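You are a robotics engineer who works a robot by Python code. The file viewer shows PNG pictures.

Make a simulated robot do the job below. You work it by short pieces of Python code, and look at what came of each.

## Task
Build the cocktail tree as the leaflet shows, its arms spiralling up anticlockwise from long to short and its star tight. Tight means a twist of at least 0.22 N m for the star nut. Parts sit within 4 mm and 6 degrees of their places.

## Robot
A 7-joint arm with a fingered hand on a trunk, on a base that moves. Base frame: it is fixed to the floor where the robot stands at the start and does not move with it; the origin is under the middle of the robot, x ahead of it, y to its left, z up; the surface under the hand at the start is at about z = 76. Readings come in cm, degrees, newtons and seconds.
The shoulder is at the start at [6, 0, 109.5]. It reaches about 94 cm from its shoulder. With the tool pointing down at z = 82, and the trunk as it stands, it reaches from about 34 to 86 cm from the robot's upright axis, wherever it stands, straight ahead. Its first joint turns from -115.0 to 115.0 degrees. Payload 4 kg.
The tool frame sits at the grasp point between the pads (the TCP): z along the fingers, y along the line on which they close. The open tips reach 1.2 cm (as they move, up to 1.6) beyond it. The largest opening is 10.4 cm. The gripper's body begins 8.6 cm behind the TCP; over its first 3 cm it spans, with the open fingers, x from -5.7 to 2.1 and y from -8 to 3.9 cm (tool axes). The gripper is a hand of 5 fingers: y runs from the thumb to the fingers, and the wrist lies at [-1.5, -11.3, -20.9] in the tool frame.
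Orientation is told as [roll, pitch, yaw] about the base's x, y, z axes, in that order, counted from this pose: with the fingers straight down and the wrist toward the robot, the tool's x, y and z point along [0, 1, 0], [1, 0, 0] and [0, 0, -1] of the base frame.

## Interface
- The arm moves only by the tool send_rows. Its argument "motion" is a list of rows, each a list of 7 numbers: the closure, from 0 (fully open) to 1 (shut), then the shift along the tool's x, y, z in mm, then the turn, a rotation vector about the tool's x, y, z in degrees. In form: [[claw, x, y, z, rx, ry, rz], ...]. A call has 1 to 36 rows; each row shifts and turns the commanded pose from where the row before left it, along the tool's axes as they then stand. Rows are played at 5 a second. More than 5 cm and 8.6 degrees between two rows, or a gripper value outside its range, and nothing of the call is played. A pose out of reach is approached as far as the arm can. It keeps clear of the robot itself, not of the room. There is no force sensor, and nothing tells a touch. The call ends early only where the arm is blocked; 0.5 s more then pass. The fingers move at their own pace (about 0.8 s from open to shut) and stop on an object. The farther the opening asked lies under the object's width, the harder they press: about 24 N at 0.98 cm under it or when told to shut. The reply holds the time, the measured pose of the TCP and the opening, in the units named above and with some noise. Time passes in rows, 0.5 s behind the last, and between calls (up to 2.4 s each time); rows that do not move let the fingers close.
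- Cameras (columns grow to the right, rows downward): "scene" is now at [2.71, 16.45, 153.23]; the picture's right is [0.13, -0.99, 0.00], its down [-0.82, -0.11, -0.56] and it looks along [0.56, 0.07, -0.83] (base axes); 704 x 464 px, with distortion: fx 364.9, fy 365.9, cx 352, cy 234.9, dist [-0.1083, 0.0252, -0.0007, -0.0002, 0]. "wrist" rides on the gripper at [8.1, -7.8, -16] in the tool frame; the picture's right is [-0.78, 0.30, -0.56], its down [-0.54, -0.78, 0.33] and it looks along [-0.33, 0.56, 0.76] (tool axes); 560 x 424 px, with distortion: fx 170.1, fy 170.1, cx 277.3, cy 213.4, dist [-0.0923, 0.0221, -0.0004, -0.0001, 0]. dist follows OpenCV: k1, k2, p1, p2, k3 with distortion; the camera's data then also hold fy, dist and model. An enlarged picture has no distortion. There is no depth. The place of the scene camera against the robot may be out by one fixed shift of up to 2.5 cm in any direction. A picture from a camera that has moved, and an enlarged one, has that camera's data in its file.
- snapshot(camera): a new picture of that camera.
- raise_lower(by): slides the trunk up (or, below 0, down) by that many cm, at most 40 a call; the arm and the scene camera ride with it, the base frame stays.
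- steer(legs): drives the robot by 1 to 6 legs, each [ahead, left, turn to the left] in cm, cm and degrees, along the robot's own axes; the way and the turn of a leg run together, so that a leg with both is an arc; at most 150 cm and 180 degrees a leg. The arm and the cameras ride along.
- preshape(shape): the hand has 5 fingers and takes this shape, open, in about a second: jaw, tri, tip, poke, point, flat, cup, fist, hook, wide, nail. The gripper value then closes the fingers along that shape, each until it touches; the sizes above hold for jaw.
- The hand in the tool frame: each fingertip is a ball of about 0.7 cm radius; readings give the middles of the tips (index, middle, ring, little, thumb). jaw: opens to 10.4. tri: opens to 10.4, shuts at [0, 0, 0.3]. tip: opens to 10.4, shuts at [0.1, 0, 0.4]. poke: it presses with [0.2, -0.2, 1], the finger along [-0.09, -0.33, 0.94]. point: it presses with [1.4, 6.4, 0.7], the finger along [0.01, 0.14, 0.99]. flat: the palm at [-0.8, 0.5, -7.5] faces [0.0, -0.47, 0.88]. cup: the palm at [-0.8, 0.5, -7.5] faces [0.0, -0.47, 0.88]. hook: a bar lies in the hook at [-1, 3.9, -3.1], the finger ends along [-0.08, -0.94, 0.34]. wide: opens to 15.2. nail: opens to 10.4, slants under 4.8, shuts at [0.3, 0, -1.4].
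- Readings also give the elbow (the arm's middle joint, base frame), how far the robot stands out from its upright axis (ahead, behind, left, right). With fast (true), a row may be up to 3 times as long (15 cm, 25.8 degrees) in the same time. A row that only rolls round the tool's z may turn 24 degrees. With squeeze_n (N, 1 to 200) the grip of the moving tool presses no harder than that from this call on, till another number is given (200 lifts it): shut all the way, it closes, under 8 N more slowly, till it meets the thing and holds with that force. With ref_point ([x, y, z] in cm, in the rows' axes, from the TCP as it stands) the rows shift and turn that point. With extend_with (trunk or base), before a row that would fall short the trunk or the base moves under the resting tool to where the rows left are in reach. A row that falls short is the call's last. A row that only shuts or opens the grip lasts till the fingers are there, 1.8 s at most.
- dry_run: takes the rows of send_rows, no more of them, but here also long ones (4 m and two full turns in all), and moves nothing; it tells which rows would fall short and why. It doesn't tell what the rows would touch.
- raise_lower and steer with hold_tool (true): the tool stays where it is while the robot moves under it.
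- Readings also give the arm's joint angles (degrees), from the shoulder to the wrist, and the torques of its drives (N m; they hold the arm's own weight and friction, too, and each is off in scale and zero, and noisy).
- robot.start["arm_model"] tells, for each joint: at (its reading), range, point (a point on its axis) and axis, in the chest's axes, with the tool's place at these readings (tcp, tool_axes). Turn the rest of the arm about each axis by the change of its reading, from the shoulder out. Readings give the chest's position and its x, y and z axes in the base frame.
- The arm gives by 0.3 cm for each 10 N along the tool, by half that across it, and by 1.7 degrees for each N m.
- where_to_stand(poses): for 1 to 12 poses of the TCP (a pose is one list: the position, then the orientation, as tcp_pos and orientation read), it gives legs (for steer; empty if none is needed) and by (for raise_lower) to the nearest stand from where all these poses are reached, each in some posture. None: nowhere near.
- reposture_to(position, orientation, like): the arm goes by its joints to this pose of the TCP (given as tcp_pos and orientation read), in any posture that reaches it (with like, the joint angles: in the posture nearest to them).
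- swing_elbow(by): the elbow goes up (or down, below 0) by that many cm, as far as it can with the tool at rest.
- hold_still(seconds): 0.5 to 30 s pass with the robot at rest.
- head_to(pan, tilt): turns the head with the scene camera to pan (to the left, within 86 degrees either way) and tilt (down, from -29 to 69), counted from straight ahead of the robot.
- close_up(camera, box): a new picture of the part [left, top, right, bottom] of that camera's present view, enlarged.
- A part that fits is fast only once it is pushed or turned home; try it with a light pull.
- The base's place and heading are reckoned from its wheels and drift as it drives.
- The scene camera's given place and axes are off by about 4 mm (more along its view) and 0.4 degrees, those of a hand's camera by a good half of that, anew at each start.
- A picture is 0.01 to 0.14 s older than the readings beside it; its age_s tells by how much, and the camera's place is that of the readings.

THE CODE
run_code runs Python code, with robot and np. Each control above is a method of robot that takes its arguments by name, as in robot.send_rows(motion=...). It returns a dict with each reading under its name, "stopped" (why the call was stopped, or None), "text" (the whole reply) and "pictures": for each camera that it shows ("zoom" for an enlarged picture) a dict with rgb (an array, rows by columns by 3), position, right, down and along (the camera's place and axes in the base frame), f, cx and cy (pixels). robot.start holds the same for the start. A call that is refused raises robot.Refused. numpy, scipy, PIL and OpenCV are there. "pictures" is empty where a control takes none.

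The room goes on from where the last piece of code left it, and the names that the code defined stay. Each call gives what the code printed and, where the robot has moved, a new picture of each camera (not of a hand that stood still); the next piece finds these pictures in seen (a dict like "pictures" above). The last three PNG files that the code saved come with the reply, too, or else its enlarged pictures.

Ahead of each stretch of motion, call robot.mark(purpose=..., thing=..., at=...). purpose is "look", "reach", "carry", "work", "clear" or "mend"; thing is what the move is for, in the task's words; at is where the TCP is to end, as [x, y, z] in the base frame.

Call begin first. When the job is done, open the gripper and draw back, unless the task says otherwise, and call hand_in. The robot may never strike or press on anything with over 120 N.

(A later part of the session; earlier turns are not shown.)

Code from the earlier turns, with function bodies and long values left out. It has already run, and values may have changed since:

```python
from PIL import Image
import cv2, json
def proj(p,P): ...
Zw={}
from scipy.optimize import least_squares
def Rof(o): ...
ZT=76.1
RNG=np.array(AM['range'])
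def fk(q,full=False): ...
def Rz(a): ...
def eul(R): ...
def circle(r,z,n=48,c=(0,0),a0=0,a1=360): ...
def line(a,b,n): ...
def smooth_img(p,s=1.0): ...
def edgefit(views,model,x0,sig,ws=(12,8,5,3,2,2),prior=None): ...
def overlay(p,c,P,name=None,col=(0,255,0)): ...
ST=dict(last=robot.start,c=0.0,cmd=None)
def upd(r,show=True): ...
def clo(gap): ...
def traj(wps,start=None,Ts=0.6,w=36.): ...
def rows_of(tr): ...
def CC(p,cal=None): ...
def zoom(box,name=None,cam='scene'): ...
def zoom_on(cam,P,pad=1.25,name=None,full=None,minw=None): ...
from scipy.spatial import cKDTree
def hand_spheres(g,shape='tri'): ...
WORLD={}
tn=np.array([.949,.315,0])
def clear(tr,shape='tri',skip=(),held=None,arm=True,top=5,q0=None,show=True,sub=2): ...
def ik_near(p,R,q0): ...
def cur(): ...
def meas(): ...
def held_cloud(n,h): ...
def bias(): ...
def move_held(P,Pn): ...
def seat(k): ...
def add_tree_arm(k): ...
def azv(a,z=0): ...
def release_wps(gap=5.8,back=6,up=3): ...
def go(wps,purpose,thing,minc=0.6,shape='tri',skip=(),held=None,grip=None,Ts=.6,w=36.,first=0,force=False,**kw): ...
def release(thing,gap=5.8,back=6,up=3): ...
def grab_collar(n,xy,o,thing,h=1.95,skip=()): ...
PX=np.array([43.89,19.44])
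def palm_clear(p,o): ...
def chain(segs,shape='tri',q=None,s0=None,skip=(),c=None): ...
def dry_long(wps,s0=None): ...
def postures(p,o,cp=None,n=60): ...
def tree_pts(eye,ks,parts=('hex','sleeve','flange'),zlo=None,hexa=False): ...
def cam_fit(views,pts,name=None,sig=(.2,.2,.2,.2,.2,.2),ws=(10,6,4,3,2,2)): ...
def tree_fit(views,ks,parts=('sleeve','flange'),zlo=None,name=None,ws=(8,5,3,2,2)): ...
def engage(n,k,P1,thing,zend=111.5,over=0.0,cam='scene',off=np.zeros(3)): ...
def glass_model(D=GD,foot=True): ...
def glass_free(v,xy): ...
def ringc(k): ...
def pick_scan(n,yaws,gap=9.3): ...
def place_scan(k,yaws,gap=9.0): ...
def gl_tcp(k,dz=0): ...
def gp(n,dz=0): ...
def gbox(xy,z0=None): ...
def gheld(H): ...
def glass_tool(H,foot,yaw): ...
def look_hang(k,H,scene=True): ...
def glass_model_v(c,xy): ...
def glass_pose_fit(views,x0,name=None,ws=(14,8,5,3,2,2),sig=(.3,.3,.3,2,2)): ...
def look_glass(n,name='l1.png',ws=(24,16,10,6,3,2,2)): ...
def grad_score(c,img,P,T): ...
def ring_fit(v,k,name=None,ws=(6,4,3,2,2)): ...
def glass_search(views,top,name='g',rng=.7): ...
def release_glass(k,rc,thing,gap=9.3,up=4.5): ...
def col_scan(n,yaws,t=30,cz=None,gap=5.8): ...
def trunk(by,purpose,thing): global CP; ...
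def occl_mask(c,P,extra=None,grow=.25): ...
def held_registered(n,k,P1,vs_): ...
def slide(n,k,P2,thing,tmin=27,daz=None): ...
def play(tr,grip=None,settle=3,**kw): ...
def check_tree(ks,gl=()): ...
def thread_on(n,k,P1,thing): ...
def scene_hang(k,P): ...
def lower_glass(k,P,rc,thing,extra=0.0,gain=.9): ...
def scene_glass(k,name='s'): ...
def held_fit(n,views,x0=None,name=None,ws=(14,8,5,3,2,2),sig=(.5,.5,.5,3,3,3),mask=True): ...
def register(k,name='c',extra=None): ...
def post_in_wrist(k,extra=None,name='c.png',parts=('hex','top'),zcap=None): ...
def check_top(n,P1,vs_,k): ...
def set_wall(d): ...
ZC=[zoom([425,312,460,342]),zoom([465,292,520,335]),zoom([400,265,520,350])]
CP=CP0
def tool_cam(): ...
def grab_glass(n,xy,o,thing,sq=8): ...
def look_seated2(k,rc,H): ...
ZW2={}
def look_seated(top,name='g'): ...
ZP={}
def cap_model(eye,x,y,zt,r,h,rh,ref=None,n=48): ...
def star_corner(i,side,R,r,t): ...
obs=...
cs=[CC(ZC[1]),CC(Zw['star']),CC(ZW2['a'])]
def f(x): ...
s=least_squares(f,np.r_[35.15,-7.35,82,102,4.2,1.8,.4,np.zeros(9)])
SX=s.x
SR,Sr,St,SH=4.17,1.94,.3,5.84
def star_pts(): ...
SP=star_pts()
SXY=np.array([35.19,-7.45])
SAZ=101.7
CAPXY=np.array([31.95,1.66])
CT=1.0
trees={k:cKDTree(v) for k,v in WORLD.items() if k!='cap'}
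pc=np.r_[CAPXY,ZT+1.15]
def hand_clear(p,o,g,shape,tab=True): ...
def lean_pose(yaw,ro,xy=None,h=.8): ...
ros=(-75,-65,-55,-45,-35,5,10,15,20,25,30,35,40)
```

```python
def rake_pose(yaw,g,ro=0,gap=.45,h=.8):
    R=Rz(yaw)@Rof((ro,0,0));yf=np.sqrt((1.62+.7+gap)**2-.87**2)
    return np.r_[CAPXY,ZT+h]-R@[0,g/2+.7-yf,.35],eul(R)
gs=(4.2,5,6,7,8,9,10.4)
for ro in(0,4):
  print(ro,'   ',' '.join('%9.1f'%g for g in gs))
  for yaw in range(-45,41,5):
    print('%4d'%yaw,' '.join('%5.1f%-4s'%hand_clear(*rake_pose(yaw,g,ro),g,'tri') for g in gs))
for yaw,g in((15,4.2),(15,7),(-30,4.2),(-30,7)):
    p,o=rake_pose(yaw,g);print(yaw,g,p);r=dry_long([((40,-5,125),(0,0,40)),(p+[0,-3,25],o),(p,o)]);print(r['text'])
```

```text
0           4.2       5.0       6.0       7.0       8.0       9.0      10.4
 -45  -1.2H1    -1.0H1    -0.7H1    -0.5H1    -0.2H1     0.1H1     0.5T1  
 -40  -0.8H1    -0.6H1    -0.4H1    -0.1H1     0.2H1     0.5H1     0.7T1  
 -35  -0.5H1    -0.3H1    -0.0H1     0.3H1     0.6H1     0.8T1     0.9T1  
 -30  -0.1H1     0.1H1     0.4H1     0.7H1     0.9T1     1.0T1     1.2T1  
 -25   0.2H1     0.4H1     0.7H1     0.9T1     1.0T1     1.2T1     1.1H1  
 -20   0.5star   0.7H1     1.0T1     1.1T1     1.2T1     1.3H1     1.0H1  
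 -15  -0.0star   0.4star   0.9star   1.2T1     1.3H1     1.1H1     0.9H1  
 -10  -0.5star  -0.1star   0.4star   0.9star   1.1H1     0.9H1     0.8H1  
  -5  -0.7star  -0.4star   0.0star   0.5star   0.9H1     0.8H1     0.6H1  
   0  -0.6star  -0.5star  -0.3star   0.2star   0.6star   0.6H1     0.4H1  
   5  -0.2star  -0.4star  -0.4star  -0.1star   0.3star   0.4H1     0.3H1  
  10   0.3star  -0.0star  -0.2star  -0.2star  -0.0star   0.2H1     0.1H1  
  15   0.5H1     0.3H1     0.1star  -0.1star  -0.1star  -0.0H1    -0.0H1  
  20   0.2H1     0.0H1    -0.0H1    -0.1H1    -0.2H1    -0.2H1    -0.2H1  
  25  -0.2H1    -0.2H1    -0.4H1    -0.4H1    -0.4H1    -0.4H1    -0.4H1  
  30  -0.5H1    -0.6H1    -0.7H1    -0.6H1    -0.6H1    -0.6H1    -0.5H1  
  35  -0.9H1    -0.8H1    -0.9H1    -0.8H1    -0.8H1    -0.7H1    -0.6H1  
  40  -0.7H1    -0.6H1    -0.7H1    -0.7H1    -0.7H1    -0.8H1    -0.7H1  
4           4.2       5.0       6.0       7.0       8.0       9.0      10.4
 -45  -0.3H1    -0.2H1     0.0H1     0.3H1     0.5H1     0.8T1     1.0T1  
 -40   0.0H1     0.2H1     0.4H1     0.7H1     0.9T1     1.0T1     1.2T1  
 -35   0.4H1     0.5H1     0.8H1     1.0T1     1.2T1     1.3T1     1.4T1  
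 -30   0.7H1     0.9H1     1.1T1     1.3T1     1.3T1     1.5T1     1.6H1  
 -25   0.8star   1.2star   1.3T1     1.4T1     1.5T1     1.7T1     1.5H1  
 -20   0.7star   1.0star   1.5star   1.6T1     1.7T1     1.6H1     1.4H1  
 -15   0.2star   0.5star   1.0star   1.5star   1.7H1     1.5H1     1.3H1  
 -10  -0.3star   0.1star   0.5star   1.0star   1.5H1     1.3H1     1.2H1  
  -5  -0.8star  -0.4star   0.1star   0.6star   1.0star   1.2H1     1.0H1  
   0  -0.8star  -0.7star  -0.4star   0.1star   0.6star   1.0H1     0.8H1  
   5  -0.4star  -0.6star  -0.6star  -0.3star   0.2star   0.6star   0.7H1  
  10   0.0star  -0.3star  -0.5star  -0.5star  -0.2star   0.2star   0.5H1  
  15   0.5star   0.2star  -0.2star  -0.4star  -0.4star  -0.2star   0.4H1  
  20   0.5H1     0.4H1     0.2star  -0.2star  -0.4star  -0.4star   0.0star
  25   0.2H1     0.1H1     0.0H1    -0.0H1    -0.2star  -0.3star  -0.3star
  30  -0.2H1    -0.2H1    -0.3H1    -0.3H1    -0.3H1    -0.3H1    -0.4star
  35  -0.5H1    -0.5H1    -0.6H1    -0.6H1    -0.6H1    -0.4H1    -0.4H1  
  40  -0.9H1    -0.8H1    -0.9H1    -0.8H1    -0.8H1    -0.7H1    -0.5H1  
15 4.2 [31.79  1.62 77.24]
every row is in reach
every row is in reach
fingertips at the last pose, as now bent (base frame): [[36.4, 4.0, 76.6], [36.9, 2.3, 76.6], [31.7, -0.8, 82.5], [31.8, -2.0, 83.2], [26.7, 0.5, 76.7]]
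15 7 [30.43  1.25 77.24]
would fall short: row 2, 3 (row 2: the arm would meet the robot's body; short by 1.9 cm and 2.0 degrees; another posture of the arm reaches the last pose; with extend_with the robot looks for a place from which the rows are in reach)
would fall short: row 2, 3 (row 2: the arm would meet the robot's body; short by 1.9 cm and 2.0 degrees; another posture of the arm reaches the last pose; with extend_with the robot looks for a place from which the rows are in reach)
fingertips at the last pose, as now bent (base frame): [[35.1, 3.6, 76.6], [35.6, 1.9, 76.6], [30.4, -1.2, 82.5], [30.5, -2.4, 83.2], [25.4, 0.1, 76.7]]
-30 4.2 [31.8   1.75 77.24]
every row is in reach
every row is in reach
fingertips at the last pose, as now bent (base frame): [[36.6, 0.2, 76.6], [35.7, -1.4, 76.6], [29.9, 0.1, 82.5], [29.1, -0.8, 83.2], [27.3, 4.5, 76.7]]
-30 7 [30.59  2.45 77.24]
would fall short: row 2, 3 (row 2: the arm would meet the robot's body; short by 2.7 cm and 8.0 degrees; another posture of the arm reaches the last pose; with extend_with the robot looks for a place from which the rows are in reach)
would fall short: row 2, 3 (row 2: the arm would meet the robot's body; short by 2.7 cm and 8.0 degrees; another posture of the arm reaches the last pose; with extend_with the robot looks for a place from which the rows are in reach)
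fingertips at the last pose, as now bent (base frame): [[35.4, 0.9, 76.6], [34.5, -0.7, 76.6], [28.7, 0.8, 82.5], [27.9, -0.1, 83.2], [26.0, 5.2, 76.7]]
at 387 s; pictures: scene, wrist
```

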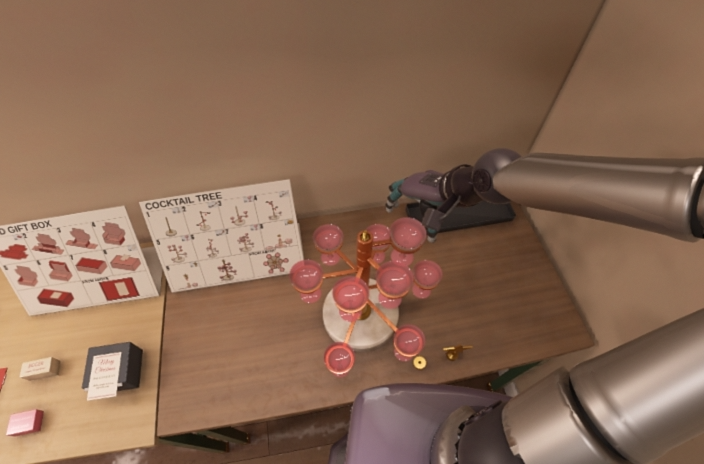

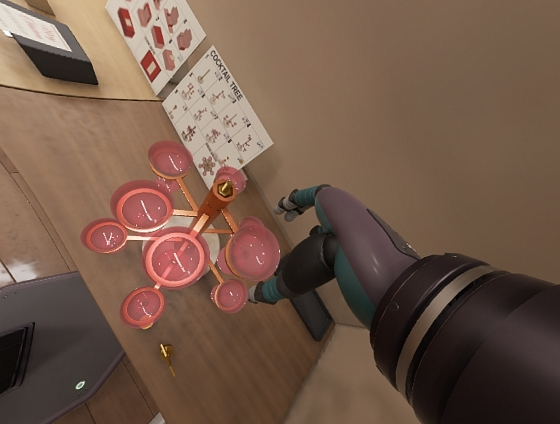

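```python
print(RNG.T)
def sweep(base,cz,yaws,q0,z=125.4,show=True):
    Rb=Rz(base[2]);q=np.array(q0,float);out=[]
    for y in yaws:
        pc=Rb.T@(np.r_[PX,z]-[base[0],base[1],cz]);Rc=Rb.T@Rof((0,0,y))
        for j in range(2): q,e=ik_near(pc,Rc,q)
        el=Rb@fk(q,True)[2][3]+[base[0],base[1],cz];out.append((y,q.copy(),e,el))
        if show and y%30==0: print(y,q.round(0),'e %.1f'%e,'m %.0f'%np.minimum(q-RNG[:,0],RNG[:,1]-q).min(),el.round(0))
    return out
q0=ST['last']['joint angles']
for base,cz in(((0,0,0),135),((-10,0,0),135),((-10,0,0),141),((-10,0,0),120)):
    print(base,cz);sweep(base,cz,range(50,250,10),q0);sweep(base,cz,range(50,-140,-10),q0)
```

```text
[[-112.  -18. -147.    2. -164. -115. -172.]
 [ 112.  155.  147.  152.  164.  115.  172.]]
(0, 0, 0) 135
60 [ 46.  36.  77. 117. -29.  25. -19.] e 0.0 m 35 [ 20. -15. 163.]
90 [ 44.  56.  84. 106. -32.  48. -46.] e 0.0 m 46 [ 27. -20. 154.]
120 [ 36.  66.  86.  94. -31.  70. -71.] e 0.0 m 45 [ 32. -19. 149.]
150 [ 26.  69.  85.  84. -32.  90. -94.] e 0.0 m 25 [ 35. -14. 148.]
180 [  16.   68.   81.   77.  -34.  106. -117.] e 0.0 m 9 [ 37.  -9. 148.]
210 [   8.   65.   76.   76.  -41.  115. -143.] e 0.0 m 0 [ 37.  -5. 150.]
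240 [   4.   58.   70.   81.  -49.  115. -171.] e 0.0 m 0 [ 36.  -2. 153.]
30 [ 21.  13.  48. 123. -27.  13.  18.] e 0.0 m 29 [ 13.  -3. 169.]
0 [-17.  10.  18. 122. -57.  28.  81.] e 0.0 m 28 [ 12.   2. 169.]
-30 [-26.  16.  17. 114. -54.  52. 108.] e 0.0 m 34 [ 15.   4. 169.]
-60 [-31.  24.  14. 103. -44.  71. 126.] e 0.0 m 42 [ 18.   7. 167.]
-90 [-35.  31.   7.  91. -30.  86. 142.] e 0.0 m 29 [ 21.  10. 165.]
-120 [-38.  37.  -4.  81. -13.  95. 157.] e 0.0 m 15 [ 23.  13. 163.]
(-10, 0, 0) 135
60 [ 35.  47.  68.  98. -31.  33. -24.] e 0.0 m 54 [ 17. -15. 159.]
90 [ 33.  62.  78.  85. -31.  57. -54.] e 0.0 m 58 [ 22. -17. 152.]
120 [ 25.  69.  80.  71. -31.  80. -80.] e 0.0 m 35 [ 26. -14. 148.]
150 [  14.   71.   78.   57.  -32.  101. -105.] e 0.0 m 14 [ 28.  -8. 146.]
180 [   3.   70.   69.   48.  -35.  115. -134.] e 0.8 m 0 [ 29.  -2. 147.]
210 [  -8.   62.   45.   48.  -33.  115. -169.] e 2.3 m 0 [ 27.   4. 151.]
240 [  -3.   67.   68.   57.  -62.  115. -172.] e 8.8 m 0 [ 28.   2. 149.]
30 [ 16.  27.  42. 105. -32.  19.  14.] e 0.0 m 45 [ 11.  -4. 166.]
0 [-20.  22.   8. 106. -46.  26.  64.] e 0.0 m 40 [  8.   4. 167.]
-30 [-33.  27.  -0.  98. -47.  47.  93.] e 0.0 m 45 [  9.   8. 166.]
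-60 [-38.  34.  -5.  86. -37.  68. 111.] e 0.0 m 47 [ 11.  12. 164.]
-90 [-40.  43. -10.  71. -24.  87. 127.] e 0.0 m 28 [ 14.  15. 160.]
-120 [-38.  52. -18.  57.  -7. 103. 144.] e 0.0 m 12 [ 17.  17. 157.]
(-10, 0, 0) 141
60 [ 31.  51.  61. 100. -35.  26. -24.] e 0.0 m 52 [ 19. -14. 163.]
90 [ 33.  67.  74.  88. -35.  51. -55.] e 0.0 m 64 [ 23. -18. 155.]
120 [ 25.  74.  78.  73. -34.  75. -82.] e 0.0 m 40 [ 26. -14. 150.]
150 [  15.   76.   76.   60.  -36.   96. -107.] e 0.0 m 19 [ 29.  -9. 149.]
180 [   5.   76.   71.   51.  -41.  111. -133.] e 0.0 m 4 [ 30.  -3. 150.]
210 [  -3.   71.   60.   51.  -45.  115. -163.] e 0.5 m 0 [ 29.   2. 152.]
240 [  -1.   74.   71.   60.  -68.  115. -172.] e 5.8 m 0 [ 29.   1. 151.]
30 [  3.  31.  26. 108. -32.   9.  15.] e 0.0 m 44 [ 14.  -1. 171.]
0 [-44.  30. -22. 108. -28.  12.  53.] e 0.0 m 44 [  9.  12. 171.]
-30 [-61.  39. -38. 101. -20.  31.  79.] e 0.0 m 51 [  7.  19. 168.]
-60 [-63.  47. -42.  88. -10.  54.  97.] e 0.0 m 49 [  8.  23. 165.]
-90 [-58.  56. -44.  74.   2.  77. 114.] e 0.0 m 38 [ 11.  25. 161.]
-120 [-51.  63. -46.  60.  15.  97. 133.] e 0.0 m 18 [ 15.  24. 157.]
(-10, 0, 0) 120
60 [ 39.  39.  81.  85. -24.  54. -25.] e 0.0 m 57 [ 13. -14. 147.]
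90 [ 32.  51.  85.  72. -23.  73. -52.] e 0.0 m 42 [ 19. -15. 142.]
120 [ 20.  58.  84.  56. -23.  96. -76.] e 0.0 m 19 [ 24. -10. 139.]
150 [   6.   60.   75.   39.  -23.  115. -103.] e 2.2 m 0 [ 26.  -3. 138.]
180 [ -15.   62.   44.   10.  -18.  115. -143.] e 21.5 m 0 [ 26.   8. 137.]
210 [ -23.   63.   30.    2.  -28.  115. -172.] e 28.3 m 0 [ 25.  12. 136.]
240 [ -14.   54.   52.   33.  -50.  115. -172.] e 22.4 m 0 [ 23.   7. 141.]
30 [ 34.  22.  68.  92. -25.  43.   8.] e 0.0 m 40 [  7.  -7. 152.]
0 [ 15.  16.  50.  92. -40.  50.  49.] e 0.0 m 34 [  5.  -2. 154.]
-30 [ -1.  21.  41.  85. -51.  71.  83.] e 0.0 m 39 [  8.   0. 153.]
-60 [-14.  29.  33.  72. -51.  93. 106.] e 0.0 m 22 [ 12.   4. 151.]
-90 [-23.  38.  21.  56. -42. 111. 125.] e 0.0 m 4 [ 16.   8. 148.]
-120 [-33.  47.  -9.  39. -17. 115. 140.] e 7.5 m 0 [ 17.  14. 144.]
at 387 s; pictures: none, as the robot has not moved
```

```python
best=[]
for yaw in(-30,-26,-22,-18):
  for ro in(3,5,7):
    for g in(5,5.6,6.2):
        p,o=rake_pose(yaw,g,ro);c=min(hand_clear(p+[0,0,dz],o,g,'tri') for dz in(0,1.3));c2=hand_clear(p,o,3.1,'tri');best.append((round(min(c[0],c2[0]),2),c[1],round(c2[0],2),c2[1],yaw,ro,g))
for b in sorted(best,reverse=True)[:14]: print(b)
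yaw,ro,g=-24,6,5.6;p,o=rake_pose(yaw,g,ro);print(p,o)
for dy in(0,-1,-2):
  print('side',dy)
  for dz in(16,12,9,6,4,2.5,1.3,0):
    print('%4.1f'%dz,' '.join('%5.1f%-4s'%hand_clear(p+Rz(yaw)@[-b,dy,dz],o,g,'tri') for b in(0,1,2,3,4,6,8)))
```

```text
(np.float64(1.31), 'star', np.float64(1.37), 'star', -18, 7, 6.2)
(np.float64(1.25), 'T1', np.float64(1.59), 'star', -22, 7, 6.2)
(np.float64(1.2), 'T1', np.float64(1.29), 'star', -22, 7, 5.6)
(np.float64(1.11), 'T1', np.float64(1.68), 'star', -26, 7, 6.2)
(np.float64(1.08), 'T1', np.float64(1.5), 'star', -26, 7, 5.6)
(np.float64(1.05), 'T1', np.float64(1.23), 'star', -26, 7, 5)
(np.float64(1.04), 'T1', np.float64(1.44), 'star', -18, 5, 6.2)
(np.float64(1.03), 'star', np.float64(1.08), 'star', -18, 7, 5.6)
(np.float64(0.96), 'T1', np.float64(1.61), 'star', -30, 7, 6.2)
(np.float64(0.96), 'T1', np.float64(1.17), 'star', -18, 5, 5.6)
(np.float64(0.94), 'star', np.float64(1.41), 'star', -30, 7, 5.6)
(np.float64(0.92), 'star', np.float64(1.0), 'star', -22, 7, 5)
(np.float64(0.89), 'T1', np.float64(1.61), 'T1', -22, 5, 6.2)
(np.float64(0.88), 'star', np.float64(1.21), 'star', -30, 7, 5)
[31.14  1.98 77.24] [  6.   0. -24.]
side 0
16.0   1.2H1     0.6H1     0.2H1    -0.1H1    -0.2H1     0.2H1     1.3H1  
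12.0   1.8H1     1.3H1     0.7H1     0.2H1    -0.1H1    -0.3H1     0.2H1  
 9.0   1.3H1     0.7H1     0.2H1    -0.1H1    -0.3H1    -0.1H1     0.6H1  
 6.0   0.2H1     0.2H1    -0.0H1    -0.2H1    -0.1H1     0.6T1     1.5T1  
 4.0   0.3H1     0.3H1     0.4H1     0.4T1     0.5T1     0.9H1     1.8H1  
 2.5   0.7H1     0.7T1     0.8T1     0.9T1     0.9H1     0.8H1     1.4H1  
 1.3   1.0T1     1.1T1     1.2T1     1.5T1     1.1H1     0.8H1     1.2H1  
 0.0   1.4star   1.8tab    1.6H1     1.2H1     0.9H1     0.9H1     1.5H1  
side -1
16.0   2.0H1     1.4H1     1.0H1     0.7H1     0.6H1     1.0H1     2.0H1  
12.0   2.6H1     2.1H1     1.6H1     1.1H1     0.8H1     0.6H1     1.1H1  
 9.0   2.0H1     1.5H1     1.1H1     0.8H1     0.7H1     0.8H1     1.4H1  
 6.0   1.2H1     1.1H1     0.9H1     0.8H1     0.9H1     1.4H1     2.3T1  
 4.0   0.8star   1.3H1     1.3H1     1.3T1     1.4T1     1.9H1     2.6H1  
 2.5   0.5star   0.8star   1.4star   1.8T1     1.9H1     1.8H1     2.3H1  
 1.3   0.4star   0.9star   1.5star   2.2star   2.0H1     1.8H1     2.1H1  
 0.0   0.7star   1.3star   1.8tab    1.8tab    1.8tab    1.8tab    1.8tab 
side -2
16.0   2.8H1     2.3H1     1.9H1     1.7H1     1.6H1     1.9H1     2.8H1  
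12.0   3.4H1     2.9H1     2.4H1     2.0H1     1.8H1     1.6H1     2.0H1  
 9.0   2.4star   2.4H1     2.0H1     1.8H1     1.7H1     1.8H1     2.3H1  
 6.0   0.8star   1.6star   1.9H1     1.8H1     1.9H1     2.3H1     3.1T1  
 4.0   0.0star   0.7star   1.5star   2.3T1     2.4T1     2.8H1     3.5H1  
 2.5  -0.4star   0.0star   0.9star   1.8star   2.8star   2.8H1     3.2H1  
 1.3  -0.5star   0.2star   1.0star   1.9star   2.8star   2.8H1     3.1H1  
 0.0  -0.0star   0.8star   1.6star   1.8tab    1.8tab    1.8tab    1.8tab
at 387 s; pictures: none, as the robot has not moved
```

```python
p,o=cur();cl=clear(np.array([np.r_[p+[-d,0,0],o,ST['c']] for d in range(0,11)]),arm=False)
REF={}
REF['post']=zoom_on('scene',np.array([np.r_[PX,112],np.r_[PX,120]]),1.5,name='r1.png')
REF['cap']=zoom_on('scene',np.array([np.r_[CAPXY,ZT],np.r_[SXY,ZT+10]]),1.5)
REF['base']=zoom_on('scene',circle(9,ZT+2,8,PX)[0],1.2)
```

```text
clear: hand-post 3.3@5, hand-H8 3.4@2, hand-T8 3.5@5.5, hand-T7 6.5@5, hand-H7 6.8@9 | joint margin (99, 0) q end [ 54.  39.  70. 121. -32.  17. -20.]
at 387 s; pictures: r1.png
```

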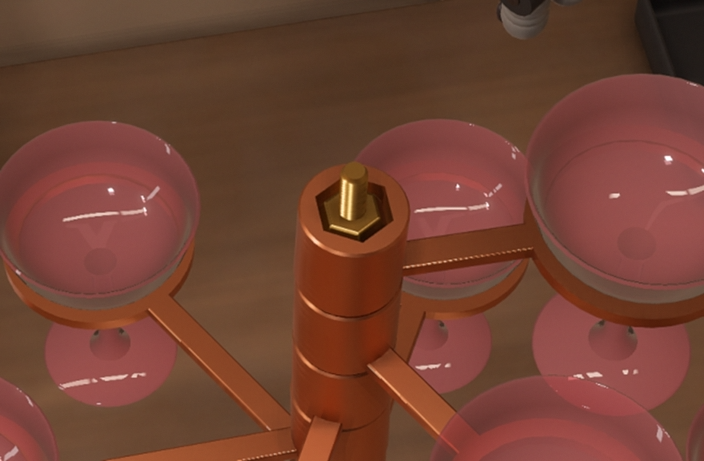

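```python
p,o=cur();m0=meas();L0=ST['last']
robot.mark(purpose='reach',thing='cap',at=[float(p[0]-10),float(p[1]),float(p[2])])
r=upd(robot.steer(legs=[[-10,0,0]]));print(r['text'])
```

```text
t 389.2 tcp [36.34, 10.84, 120.6] [-0.3, -0.5, 50.0] gap 8.86 stop None 
 q [54.7, 40.0, 70.5, 121.0, -35.1, 17.7, -17.9] elbow [8.74, -18.35, 161.85] chest [-9.84, 0.04, 134.96] 
 tips [[0.93, 5.14, 0.39], [-0.89, 5.06, 0.42], [-2.43, -0.69, -5.48], [-3.65, -0.84, -6.26], [-0.02, -5.26, 0.3]] tq [0.83, -14.89, 2.92, -4.52, 0.13, -0.63, 0.12]
time: 389.2
tcp_pos: [36.34, 10.84, 120.6]
orientation: [-0.3, -0.5, 50.0]
finger_gap: 8.86
shape: tri
fingertips: [[0.93, 5.14, 0.39], [-0.89, 5.06, 0.42], [-2.43, -0.69, -5.48], [-3.65, -0.84, -6.26], [-0.02, -5.26, 0.3]]
joint angles: [54.7, 40.0, 70.5, 121.0, -35.1, 17.7, -17.9]
joint torques: [0.83, -14.89, 2.92, -4.52, 0.13, -0.63, 0.12]
elbow: [8.74, -18.35, 161.85]
trunk travel left (down, up): [-93.0, 6.0]
robot x, y, heading: [-9.85, -0.21, -0.1]
stands out: [52.5, 27.6, 27.6, 27.6]
chest position: [-9.84, 0.04, 134.96]
chest axes: [[1.0, -0.002, -0.0013], [0.002, 1.0, -0.0002], [0.0013, 0.0002, 1.0]]
head pan, tilt: [7.6, 55.6]
at 389 s; pictures: scene, wrist
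```

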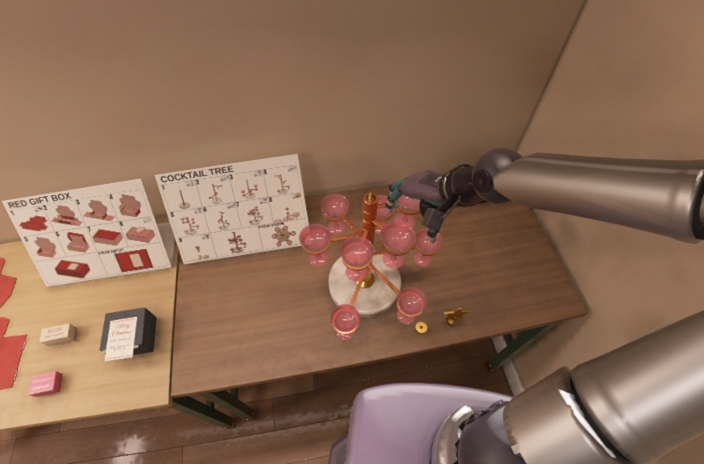

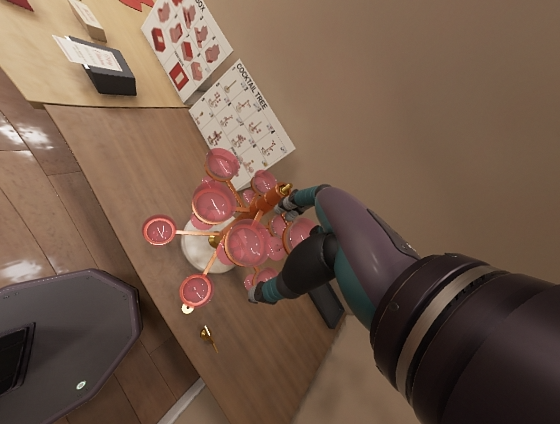

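```python
ST['cmd'][0]-=10.02;CP=np.array([-9.9,0,CP[2]]);print(bias(),tool_cam()-cur()[0])
def fit_cap(v,x0,zt=ZT+1.0,name=None,rng=.7,mask=None):
    c=CC(v);P,T=cap_model(c['position'],x0[0],x0[1],zt,1.63,1.0,.43);
    m=np.r_[np.ones(48,bool),np.zeros(len(P)-68,bool),np.ones(20,bool)];P,T=P[m],T[m]
    if mask is not None: k=mask(c,P);P,T=P[k],T[k]
    img=smooth_img(v,1.5);gs=np.arange(-rng,rng+.01,.05);b=max((grad_score(c,img,P+[a,b,0],T),a,b) for a in gs for b in gs)
    x,info=edgefit([v],lambda x,i,ref:(c,P+[x[0],x[1],0],T),b[1:],[.3,.3],ws=(3,2,2));overlay(v,c,P+[x[0],x[1],0],name);print('cap',x0[:2]+x,info);return x0[:2]+x
def top_model(eye,xy,zc=117.3,zs=119.25,stud=True,rc=1.6):
    """collar's top edge and outline, stud's top and outline"""
    xy=np.array(xy);d=np.linalg.norm(eye[:2]-xy);u=(eye[:2]-xy)/d;a0=np.arctan2(u[1],u[0]);Ps=[];Ts=[]
    a,b,nn=circle(rc-.09,zc,60,xy);Ps.append(a);Ts.append(b)
    for r,z0,z1,n in((rc,zc-3.2,zc-.15,12),)+(((.4,zc+.2,zs-.15,10),) if stud else ()):
        da=np.arccos(r/d)
        for s in(-1,1):
            q=xy+r*np.array([np.cos(a0+s*da),np.sin(a0+s*da)]);a,b=line((*q,z0),(*q,z1),n);Ps.append(a);Ts.append(b)
    if stud: a,b,nn=circle(.33,zs,20,xy);Ps.append(a);Ts.append(b)
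    return np.vstack(Ps),np.vstack(Ts)
def fit_top(v,xy=None,name=None,rng=.6,**kw):
    xy=PX if xy is None else xy;c=CC(v);P,T=top_model(c['position'],xy,**kw)
    img=smooth_img(v,1.5);gs=np.arange(-rng,rng+.01,.05);b=max((grad_score(c,img,P+[a,b,0],T),a,b) for a in gs for b in gs)
    x,info=edgefit([v],lambda x,i,ref:(c,P+[x[0],x[1],0],T),b[1:],[.3,.3],ws=(3,2,2));overlay(v,c,P+[x[0],x[1],0],name);print('post top',xy+x,info);return xy+x
print('before');fit_cap(REF['cap'],CAPXY);fit_top(REF['post']);[fit_top(ZP[k],name='t1.png' if k=='w2' else None) for k in ZP]
print('after')
for i in range(3):
    v=zoom_on('scene',np.array([np.r_[CAPXY,ZT],np.r_[SXY,ZT+10]]),1.5);fit_cap(v,CAPXY,name='t2.png')
    v=zoom_on('scene',np.array([np.r_[PX,113],np.r_[PX,120]]),1.5);fit_top(v,name='t3.png')
v=zoom_on('wrist',np.array([np.r_[CAPXY,ZT],np.r_[SXY,ZT+10]]),1.5);fit_cap(v,CAPXY)
v=zoom_on('wrist',np.array([np.r_[PX,113],np.r_[PX,120]]),1.5);fit_top(v)
```

```text
(array([-0.12,  0.05, -0.23]), array([-0.2 ,  0.05, -0.  ])) [ 0.05  0.01 -0.1 ]
before
cap [31.89  1.62] [(68, 68)]
post top [43.95 19.43] [(60, 124)]
post top [44.01 19.38] [(62, 124)]
post top [43.89 19.44] [(46, 124)]
post top [43.86 19.45] [(49, 124)]
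post top [43.94 19.52] [(47, 124)]
after
cap [32.01  1.58] [(68, 68)]
post top [44.11 19.37] [(56, 124)]
cap [32.01  1.58] [(68, 68)]
post top [44.11 19.37] [(56, 124)]
cap [32.01  1.58] [(68, 68)]
post top [44.11 19.37] [(57, 124)]
cap [32.03  1.53] [(62, 68)]
post top [44.16 19.4 ] [(55, 124)]
at 389 s; pictures: t1.png, t2.png, t3.png
```

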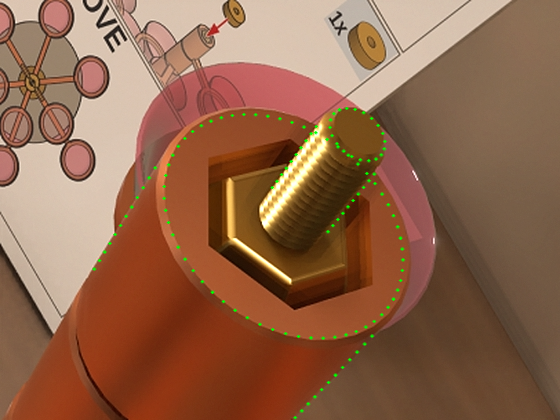

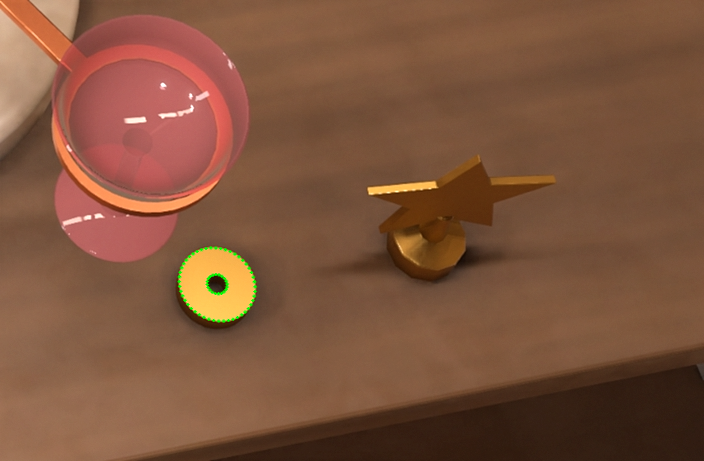

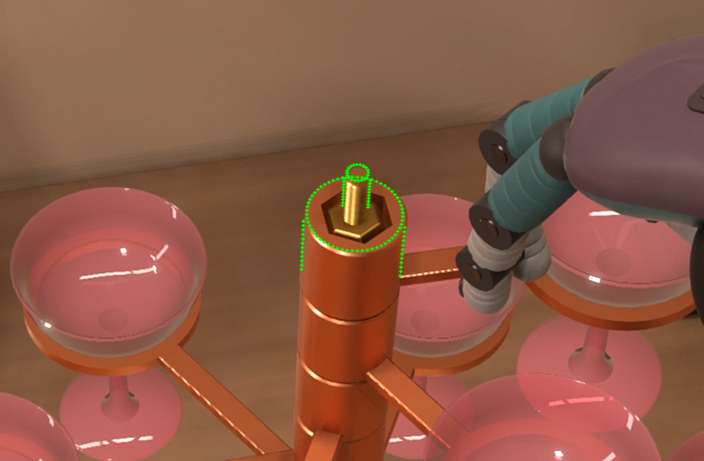

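```python
DW=np.array([.12,-.05,0])
for k in WORLD: WORLD[k]=WORLD[k]+DW
CAPXY=np.array([32.03,1.59]);SXY=SXY+DW[:2];PX0=PX.copy();PX=PX+DW[:2]
trees={k:cKDTree(v) for k,v in WORLD.items() if k!='cap'}
yc,roc,gc=-22,6,6.0
pg,og=rake_pose(yc,gc,roc,gap=.45,h=.82);print(pg,og)
off=lambda b,s,dz:pg+Rz(yc)@[-b,s,dz]
wps=[((32,3,117),(0,0,22),None,20),(off(2.5,-2.8,20),og,clo(gc),22),(off(2.8,-2.4,7),og,None,16),(off(2.8,-2.0,2.2),og,None,9)]
tr=traj(wps);print(len(tr));clear(tr,top=8);print(robot.dry_run(motion=rows_of(tr))['text'])
tr2=np.array([np.r_[off(2.8,-2,2.2),og,clo(gc)],np.r_[off(1.2,-.5,1.5),og,clo(gc)],np.r_[off(0,0,1.3),og,clo(gc)],np.r_[off(0,0,0),og,clo(gc)]]);clear(tr2,top=8,sub=5);
dry_long([(w[0],w[1]) for w in wps]+[(pg,og)]);
```

```text
[31.02  1.96 77.26] [  6.   0. -22.]
21
clear: hand-cap 1.4@20, hand-star 1.6@20, hand-H1 2.1@16, hand-table 2.2@20, hand-T1 2.5@17.5, hand-H7 3.2@5.5, hand-H8 4.0@2.5, hand-T7 4.9@6.5 | joint margin (np.float64(11.3), 8.5) q end [  9.  96.   9. 110.  10. -65.   3.]
every row is in reach
fingertips at the last pose, as now bent (base frame): [[32.7, 0.1, 79.0], [32.1, -1.6, 78.8], [25.8, -1.4, 84.5], [25.2, -2.5, 85.1], [22.9, 3.1, 79.0]]
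clear: hand-table -0.0@3, hand-cap 0.4@3, hand-T1 1.1@2, hand-star 1.3@0.6, hand-H1 1.3@2, fore-H1 6.8@3, hand-H0 7.1@3, fore-T1 8.4@3 | joint margin (np.float64(41.9), 0.0) q end [ 10.  98.  12. 103.  12. -60.  -2.]
every row is in reach
at 389 s; pictures: scene, wrist
```

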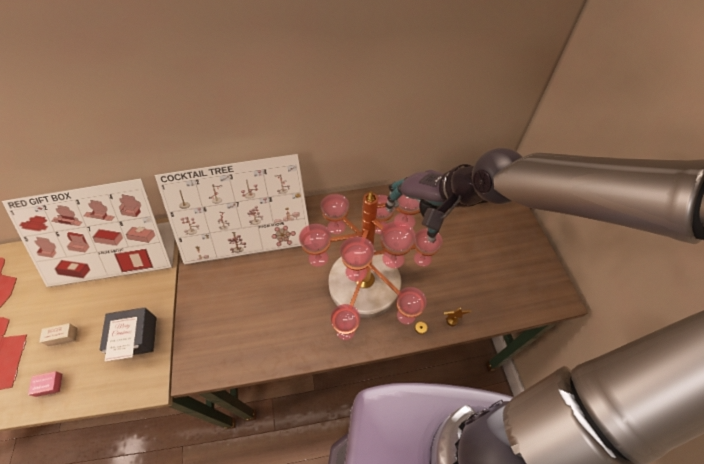

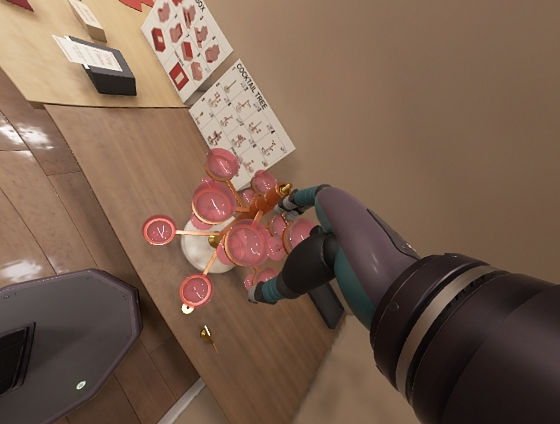

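```python
r=go([((32,2,118),(0,0,24),None,18),(off(2.5,-3.2,22),og,clo(gc),20),(off(3,-2.6,8),og,None,16)],'reach','cap')
def show_hand(name,cam='scene',g=None,box=None,shape='tri',pad=1.1):
    t,o=meas();t=.5*(t+tool_cam());g=ST['last']['finger_gap'] if g is None else g;S=hand_spheres(g,shape);R=Rof(o);S=np.c_[S[:,:3]@R.T+t,S[:,3]]
    v=zoom_on(cam,S[S[:,2]<t[2]+14,:3] if box is None else box,pad);c=CC(v);m=np.zeros(v['rgb'].shape[:2],np.uint8)
    for s in S:
        d=(s[:3]-c['position'])@c['along']
        if d>3: q=proj(c,s[:3]);cv2.circle(m,(int(q[0]),int(q[1])),int(c['f']*s[3]/d),255,-1)
    im=np.ascontiguousarray(np.clip(v['rgb']*1.3,0,255).astype(np.uint8));cn,_=cv2.findContours(m,cv2.RETR_LIST,cv2.CHAIN_APPROX_NONE);cv2.drawContours(im,cn,-1,(0,255,0),1);Image.fromarray(im).save(name);return v
show_hand('h1.png',pad=1.6)
v=zoom_on('wrist',np.array([np.r_[CAPXY,ZT],np.r_[CAPXY+[2,2],ZT],np.r_[CAPXY-[2,2],ZT]]),2.2);fit_cap(v,CAPXY,name='t2.png');print(tool_cam()-cur()[0])
```

```text
clear: hand-H1 2.3@18, hand-T1 3.1@15, hand-star 4.0@18, hand-H8 4.2@2.5, hand-H7 4.4@5.5 | joint margin (np.float64(10.4), 9.5) q end [ 12.  88.  10. 120.  11. -66.   1.]
t 393.2 tcp [27.03, 0.6, 85.03] [5.8, -0.3, -22.1] gap 6.02 stop None 
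 q [12.5, 88.3, 10.7, 120.3, 10.7, -67.4, 0.5] elbow [30.02, -7.73, 136.21] chest [-9.81, 0.08, 134.97] 
 tips [[0.91, 3.64, 0.39], [-0.88, 3.69, 0.37], [-2.43, -0.69, -5.48], [-3.67, -0.82, -6.23], [0.0, -3.77, 0.26]] tq [0.73, -21.76, 0.22, 1.79, -0.09, -0.77, 0.14]
 off aim [-0.24 -0.07 -0.23] [-0.2 -0.3 -0.1]
cap [31.76  1.63] [(53, 68)]
[-0.12 -0.05  0.06]
at 393 s; pictures: scene, wrist, h1.png, t2.png
```

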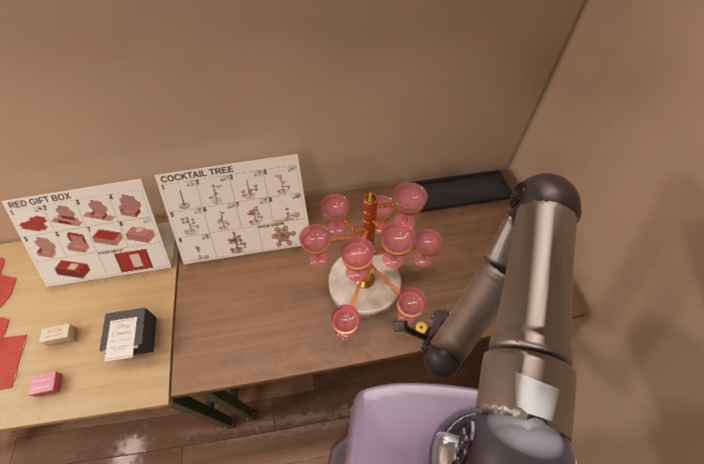

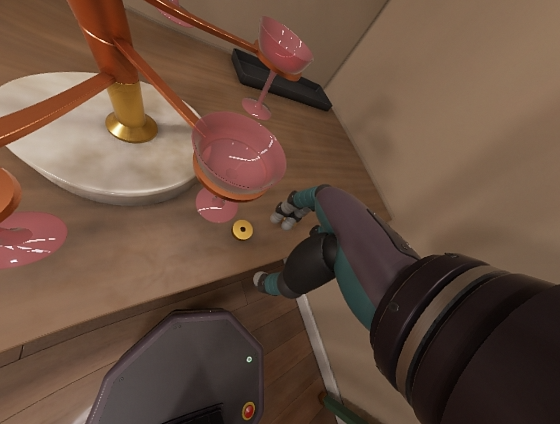

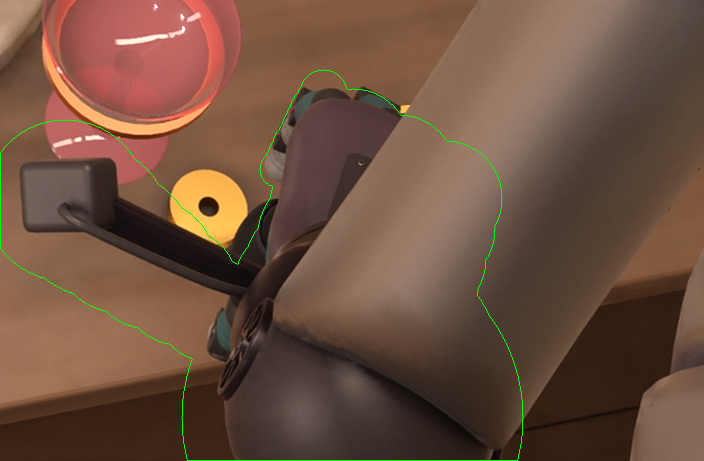

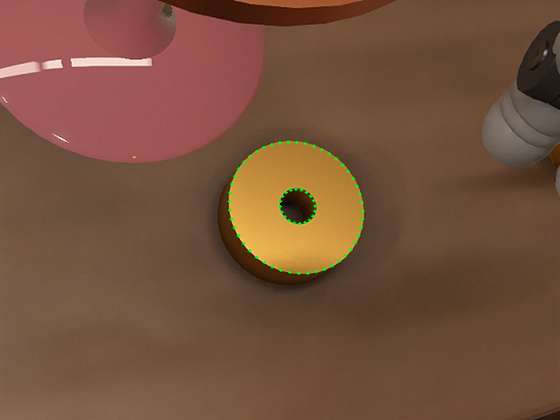

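```python
pg,og=rake_pose(yc,gc,roc,gap=.45,h=.82);pg=pg+np.r_[np.array([31.95,1.67])-CAPXY,0.1]
r=go([(off(2.6,-1.7,3.0),og,None,10),(off(1.2,-.6,1.7),og,None,6),(off(0,0,1.35),og,None,5)],'reach','cap',minc=.3,skip=('cap',),Ts=.5)
show_hand('h1.png',pad=1.6)
v=zoom_on('wrist',np.array([np.r_[CAPXY,ZT],np.r_[CAPXY+[2,2],ZT],np.r_[CAPXY-[2,2],ZT]]),2.2);xc=fit_cap(v,CAPXY,name='t2.png');tc=tool_cam();print(tc-cur()[0],'cap in tool',Rof(meas()[1]).T@(np.r_[xc,ZT+1]-tc))
```

```text
clear: hand-T1 1.0@9, hand-H1 1.2@9, hand-star 1.3@6, hand-table 1.4@9, fore-H1 7.6@9 | joint margin (np.float64(31.9), 0.0) q end [  9.  96.  11. 105.  13. -60.  -1.]
t 395.5 tcp [30.99, 1.99, 78.53] [5.8, -0.3, -22.2] gap 6.02 stop None 
 q [9.6, 96.5, 11.5, 105.0, 12.8, -60.8, -1.1] elbow [30.03, -5.67, 130.75] chest [-9.9, 0.05, 134.91] 
 tips [[0.91, 3.64, 0.39], [-0.88, 3.69, 0.37], [-2.43, -0.69, -5.48], [-3.67, -0.82, -6.23], [0.0, -3.77, 0.26]] tq [0.75, -24.26, 0.69, 1.13, -0.04, -0.62, 0.09]
 off aim [ 0.05 -0.05 -0.18] [-0.2 -0.3 -0.2]
cap [31.81  1.47] [(29, 68)]
[ 0.06 -0.08  0.04] cap in tool [-0.31  0.92  1.64]
at 395 s; pictures: scene, wrist, h1.png, t2.png
```

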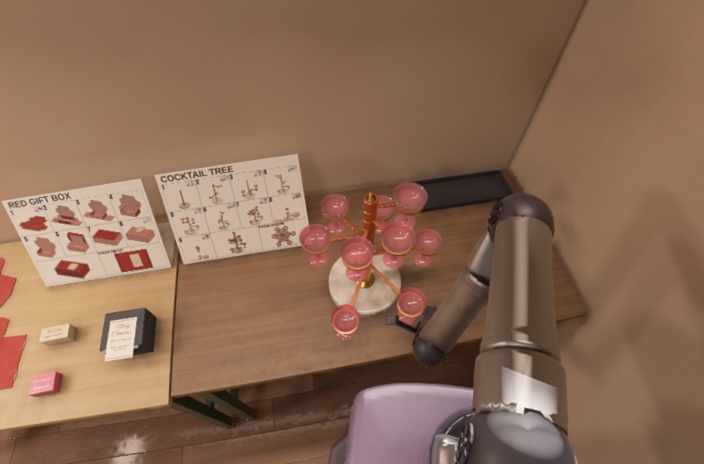

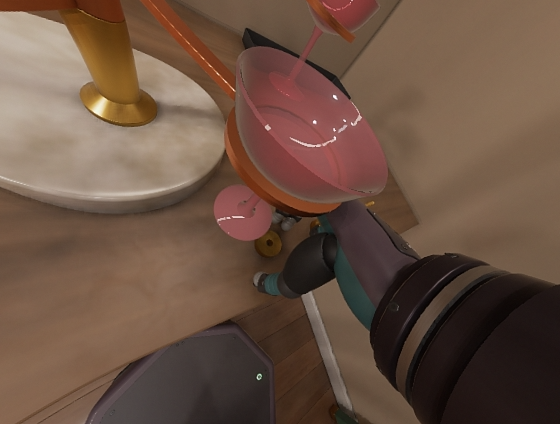

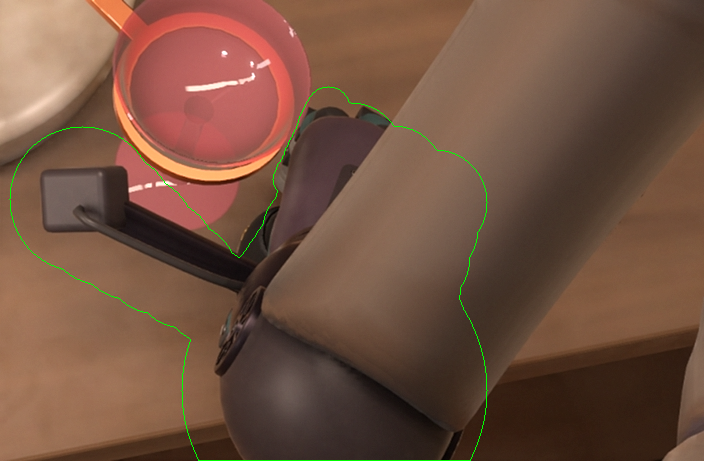

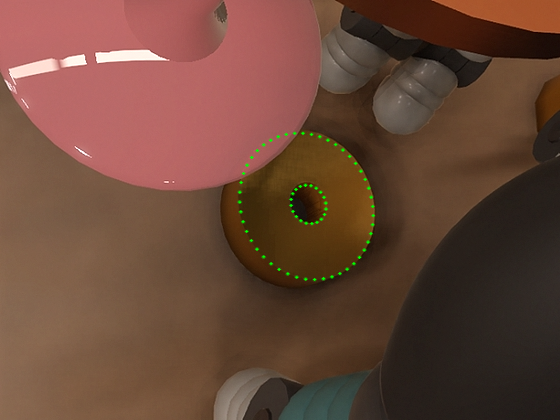

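```python
def tips_overlay(v,name,extra=None,r=.6):
    c=CC(v);R=Rof(meas()[1]);t=v['position']-R@np.array([8.1,-7.8,-16]);T=np.array(ST['last']['fingertips'])[[0,1,4]]@R.T+t;P=[]
    for q in T:
        d=q-c['position'];d/=np.linalg.norm(d);a=np.cross(d,[0,0,1]);a/=np.linalg.norm(a);b=np.cross(d,a)
        P+=[q]+[q+r*(np.cos(x)*a+np.sin(x)*b) for x in np.linspace(0,6.28,24)]
    P=np.array(P) if extra is None else np.vstack([P,extra]);im=overlay(v,c,P);Image.fromarray(np.clip(im.astype(float)*1.2,0,255).astype(np.uint8)).resize((1120,848),Image.LANCZOS).save(name)
v=zoom((232,200,312,296),None,'wrist');c=CC(v);tips_overlay(v,'t1.png',cap_model(c['position'],*xc,ZT+1,1.63,1.,.43)[0])
```

```text
at 395 s; pictures: t1.png
```

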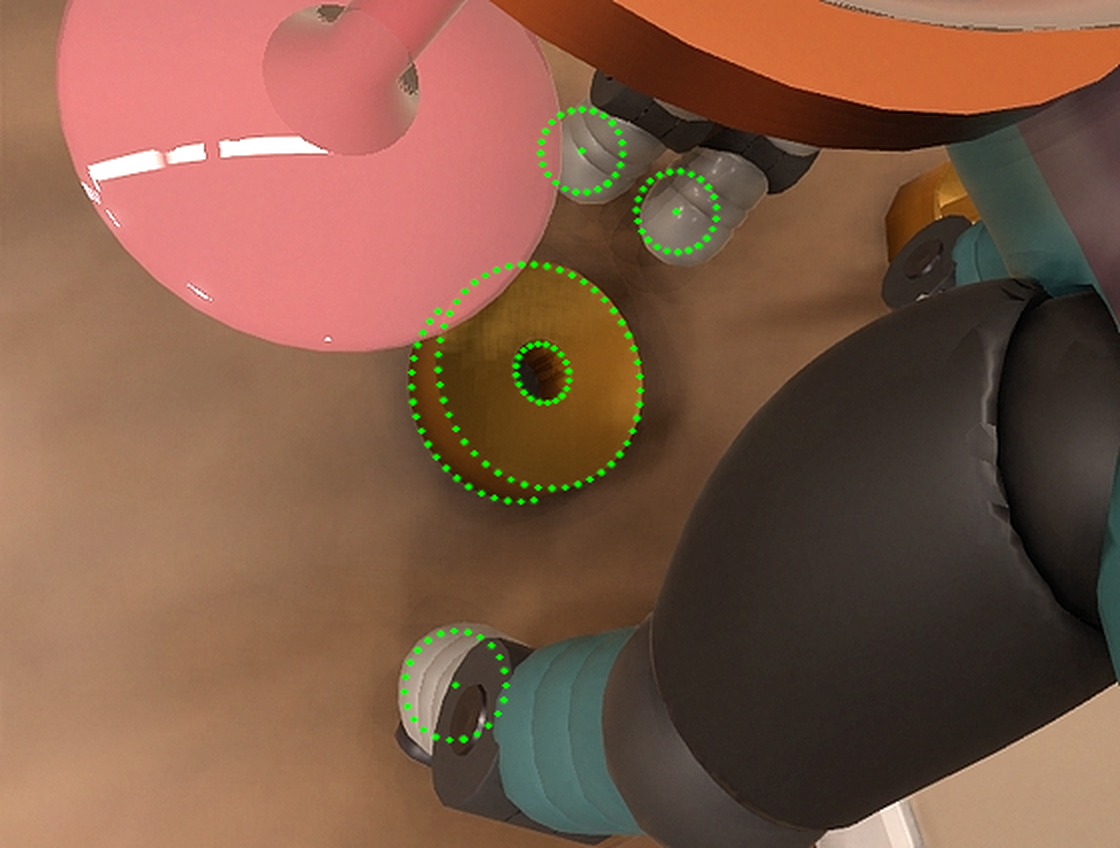

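```python
p,o=cur();g=np.r_[p[:2],77.24]+Rz(yc)@[0,-.12,0]
r=go([(g+[0,0,.8],og,None,4),(g,og,None,3)],'reach','cap',minc=-.3,skip=('cap',),Ts=.4,grip=1.0,squeeze_n=9)
v=zoom((232,200,312,296),None,'wrist');c=CC(v);xc=fit_cap(v,np.array([31.3,1.7]),rng=1.0);tips_overlay(v,'t1.png',cap_model(c['position'],*xc,ZT+1,1.63,1.,.43)[0]);print('cap in tool',Rof(meas()[1]).T@(np.r_[xc,ZT+1]-tool_cam()))
```

```text
clear: hand-table -0.1@5, hand-T1 1.0@0, hand-H1 1.2@0, hand-star 1.5@2.5, fore-H1 6.9@5 | joint margin (np.float64(46.7), 0.0) q end [  9.  98.  11. 103.  12. -60.  -1.]
t 398.4 tcp [30.94, 1.87, 77.23] [5.7, -0.6, -22.1] gap 2.5 stop None 
 q [9.4, 98.5, 11.2, 102.8, 12.4, -60.8, -0.9] elbow [30.28, -5.57, 129.94] chest [-9.91, 0.04, 134.92] 
 tips [[0.85, 1.8, 0.45], [-0.96, 1.9, 0.35], [-2.43, -0.69, -5.48], [-3.67, -0.82, -6.23], [-0.06, -2.49, 0.37]] tq [0.85, -20.2, 0.38, 2.45, 0.0, 0.05, 0.07]
 off aim [ 0.04 -0.06 -0.01] [-0.3 -0.6 -0.1]
cap [31.03  1.72] [(36, 68)]
cap in tool [-0.22 -0.09  0.31]
at 398 s; pictures: scene, wrist, t1.png
```

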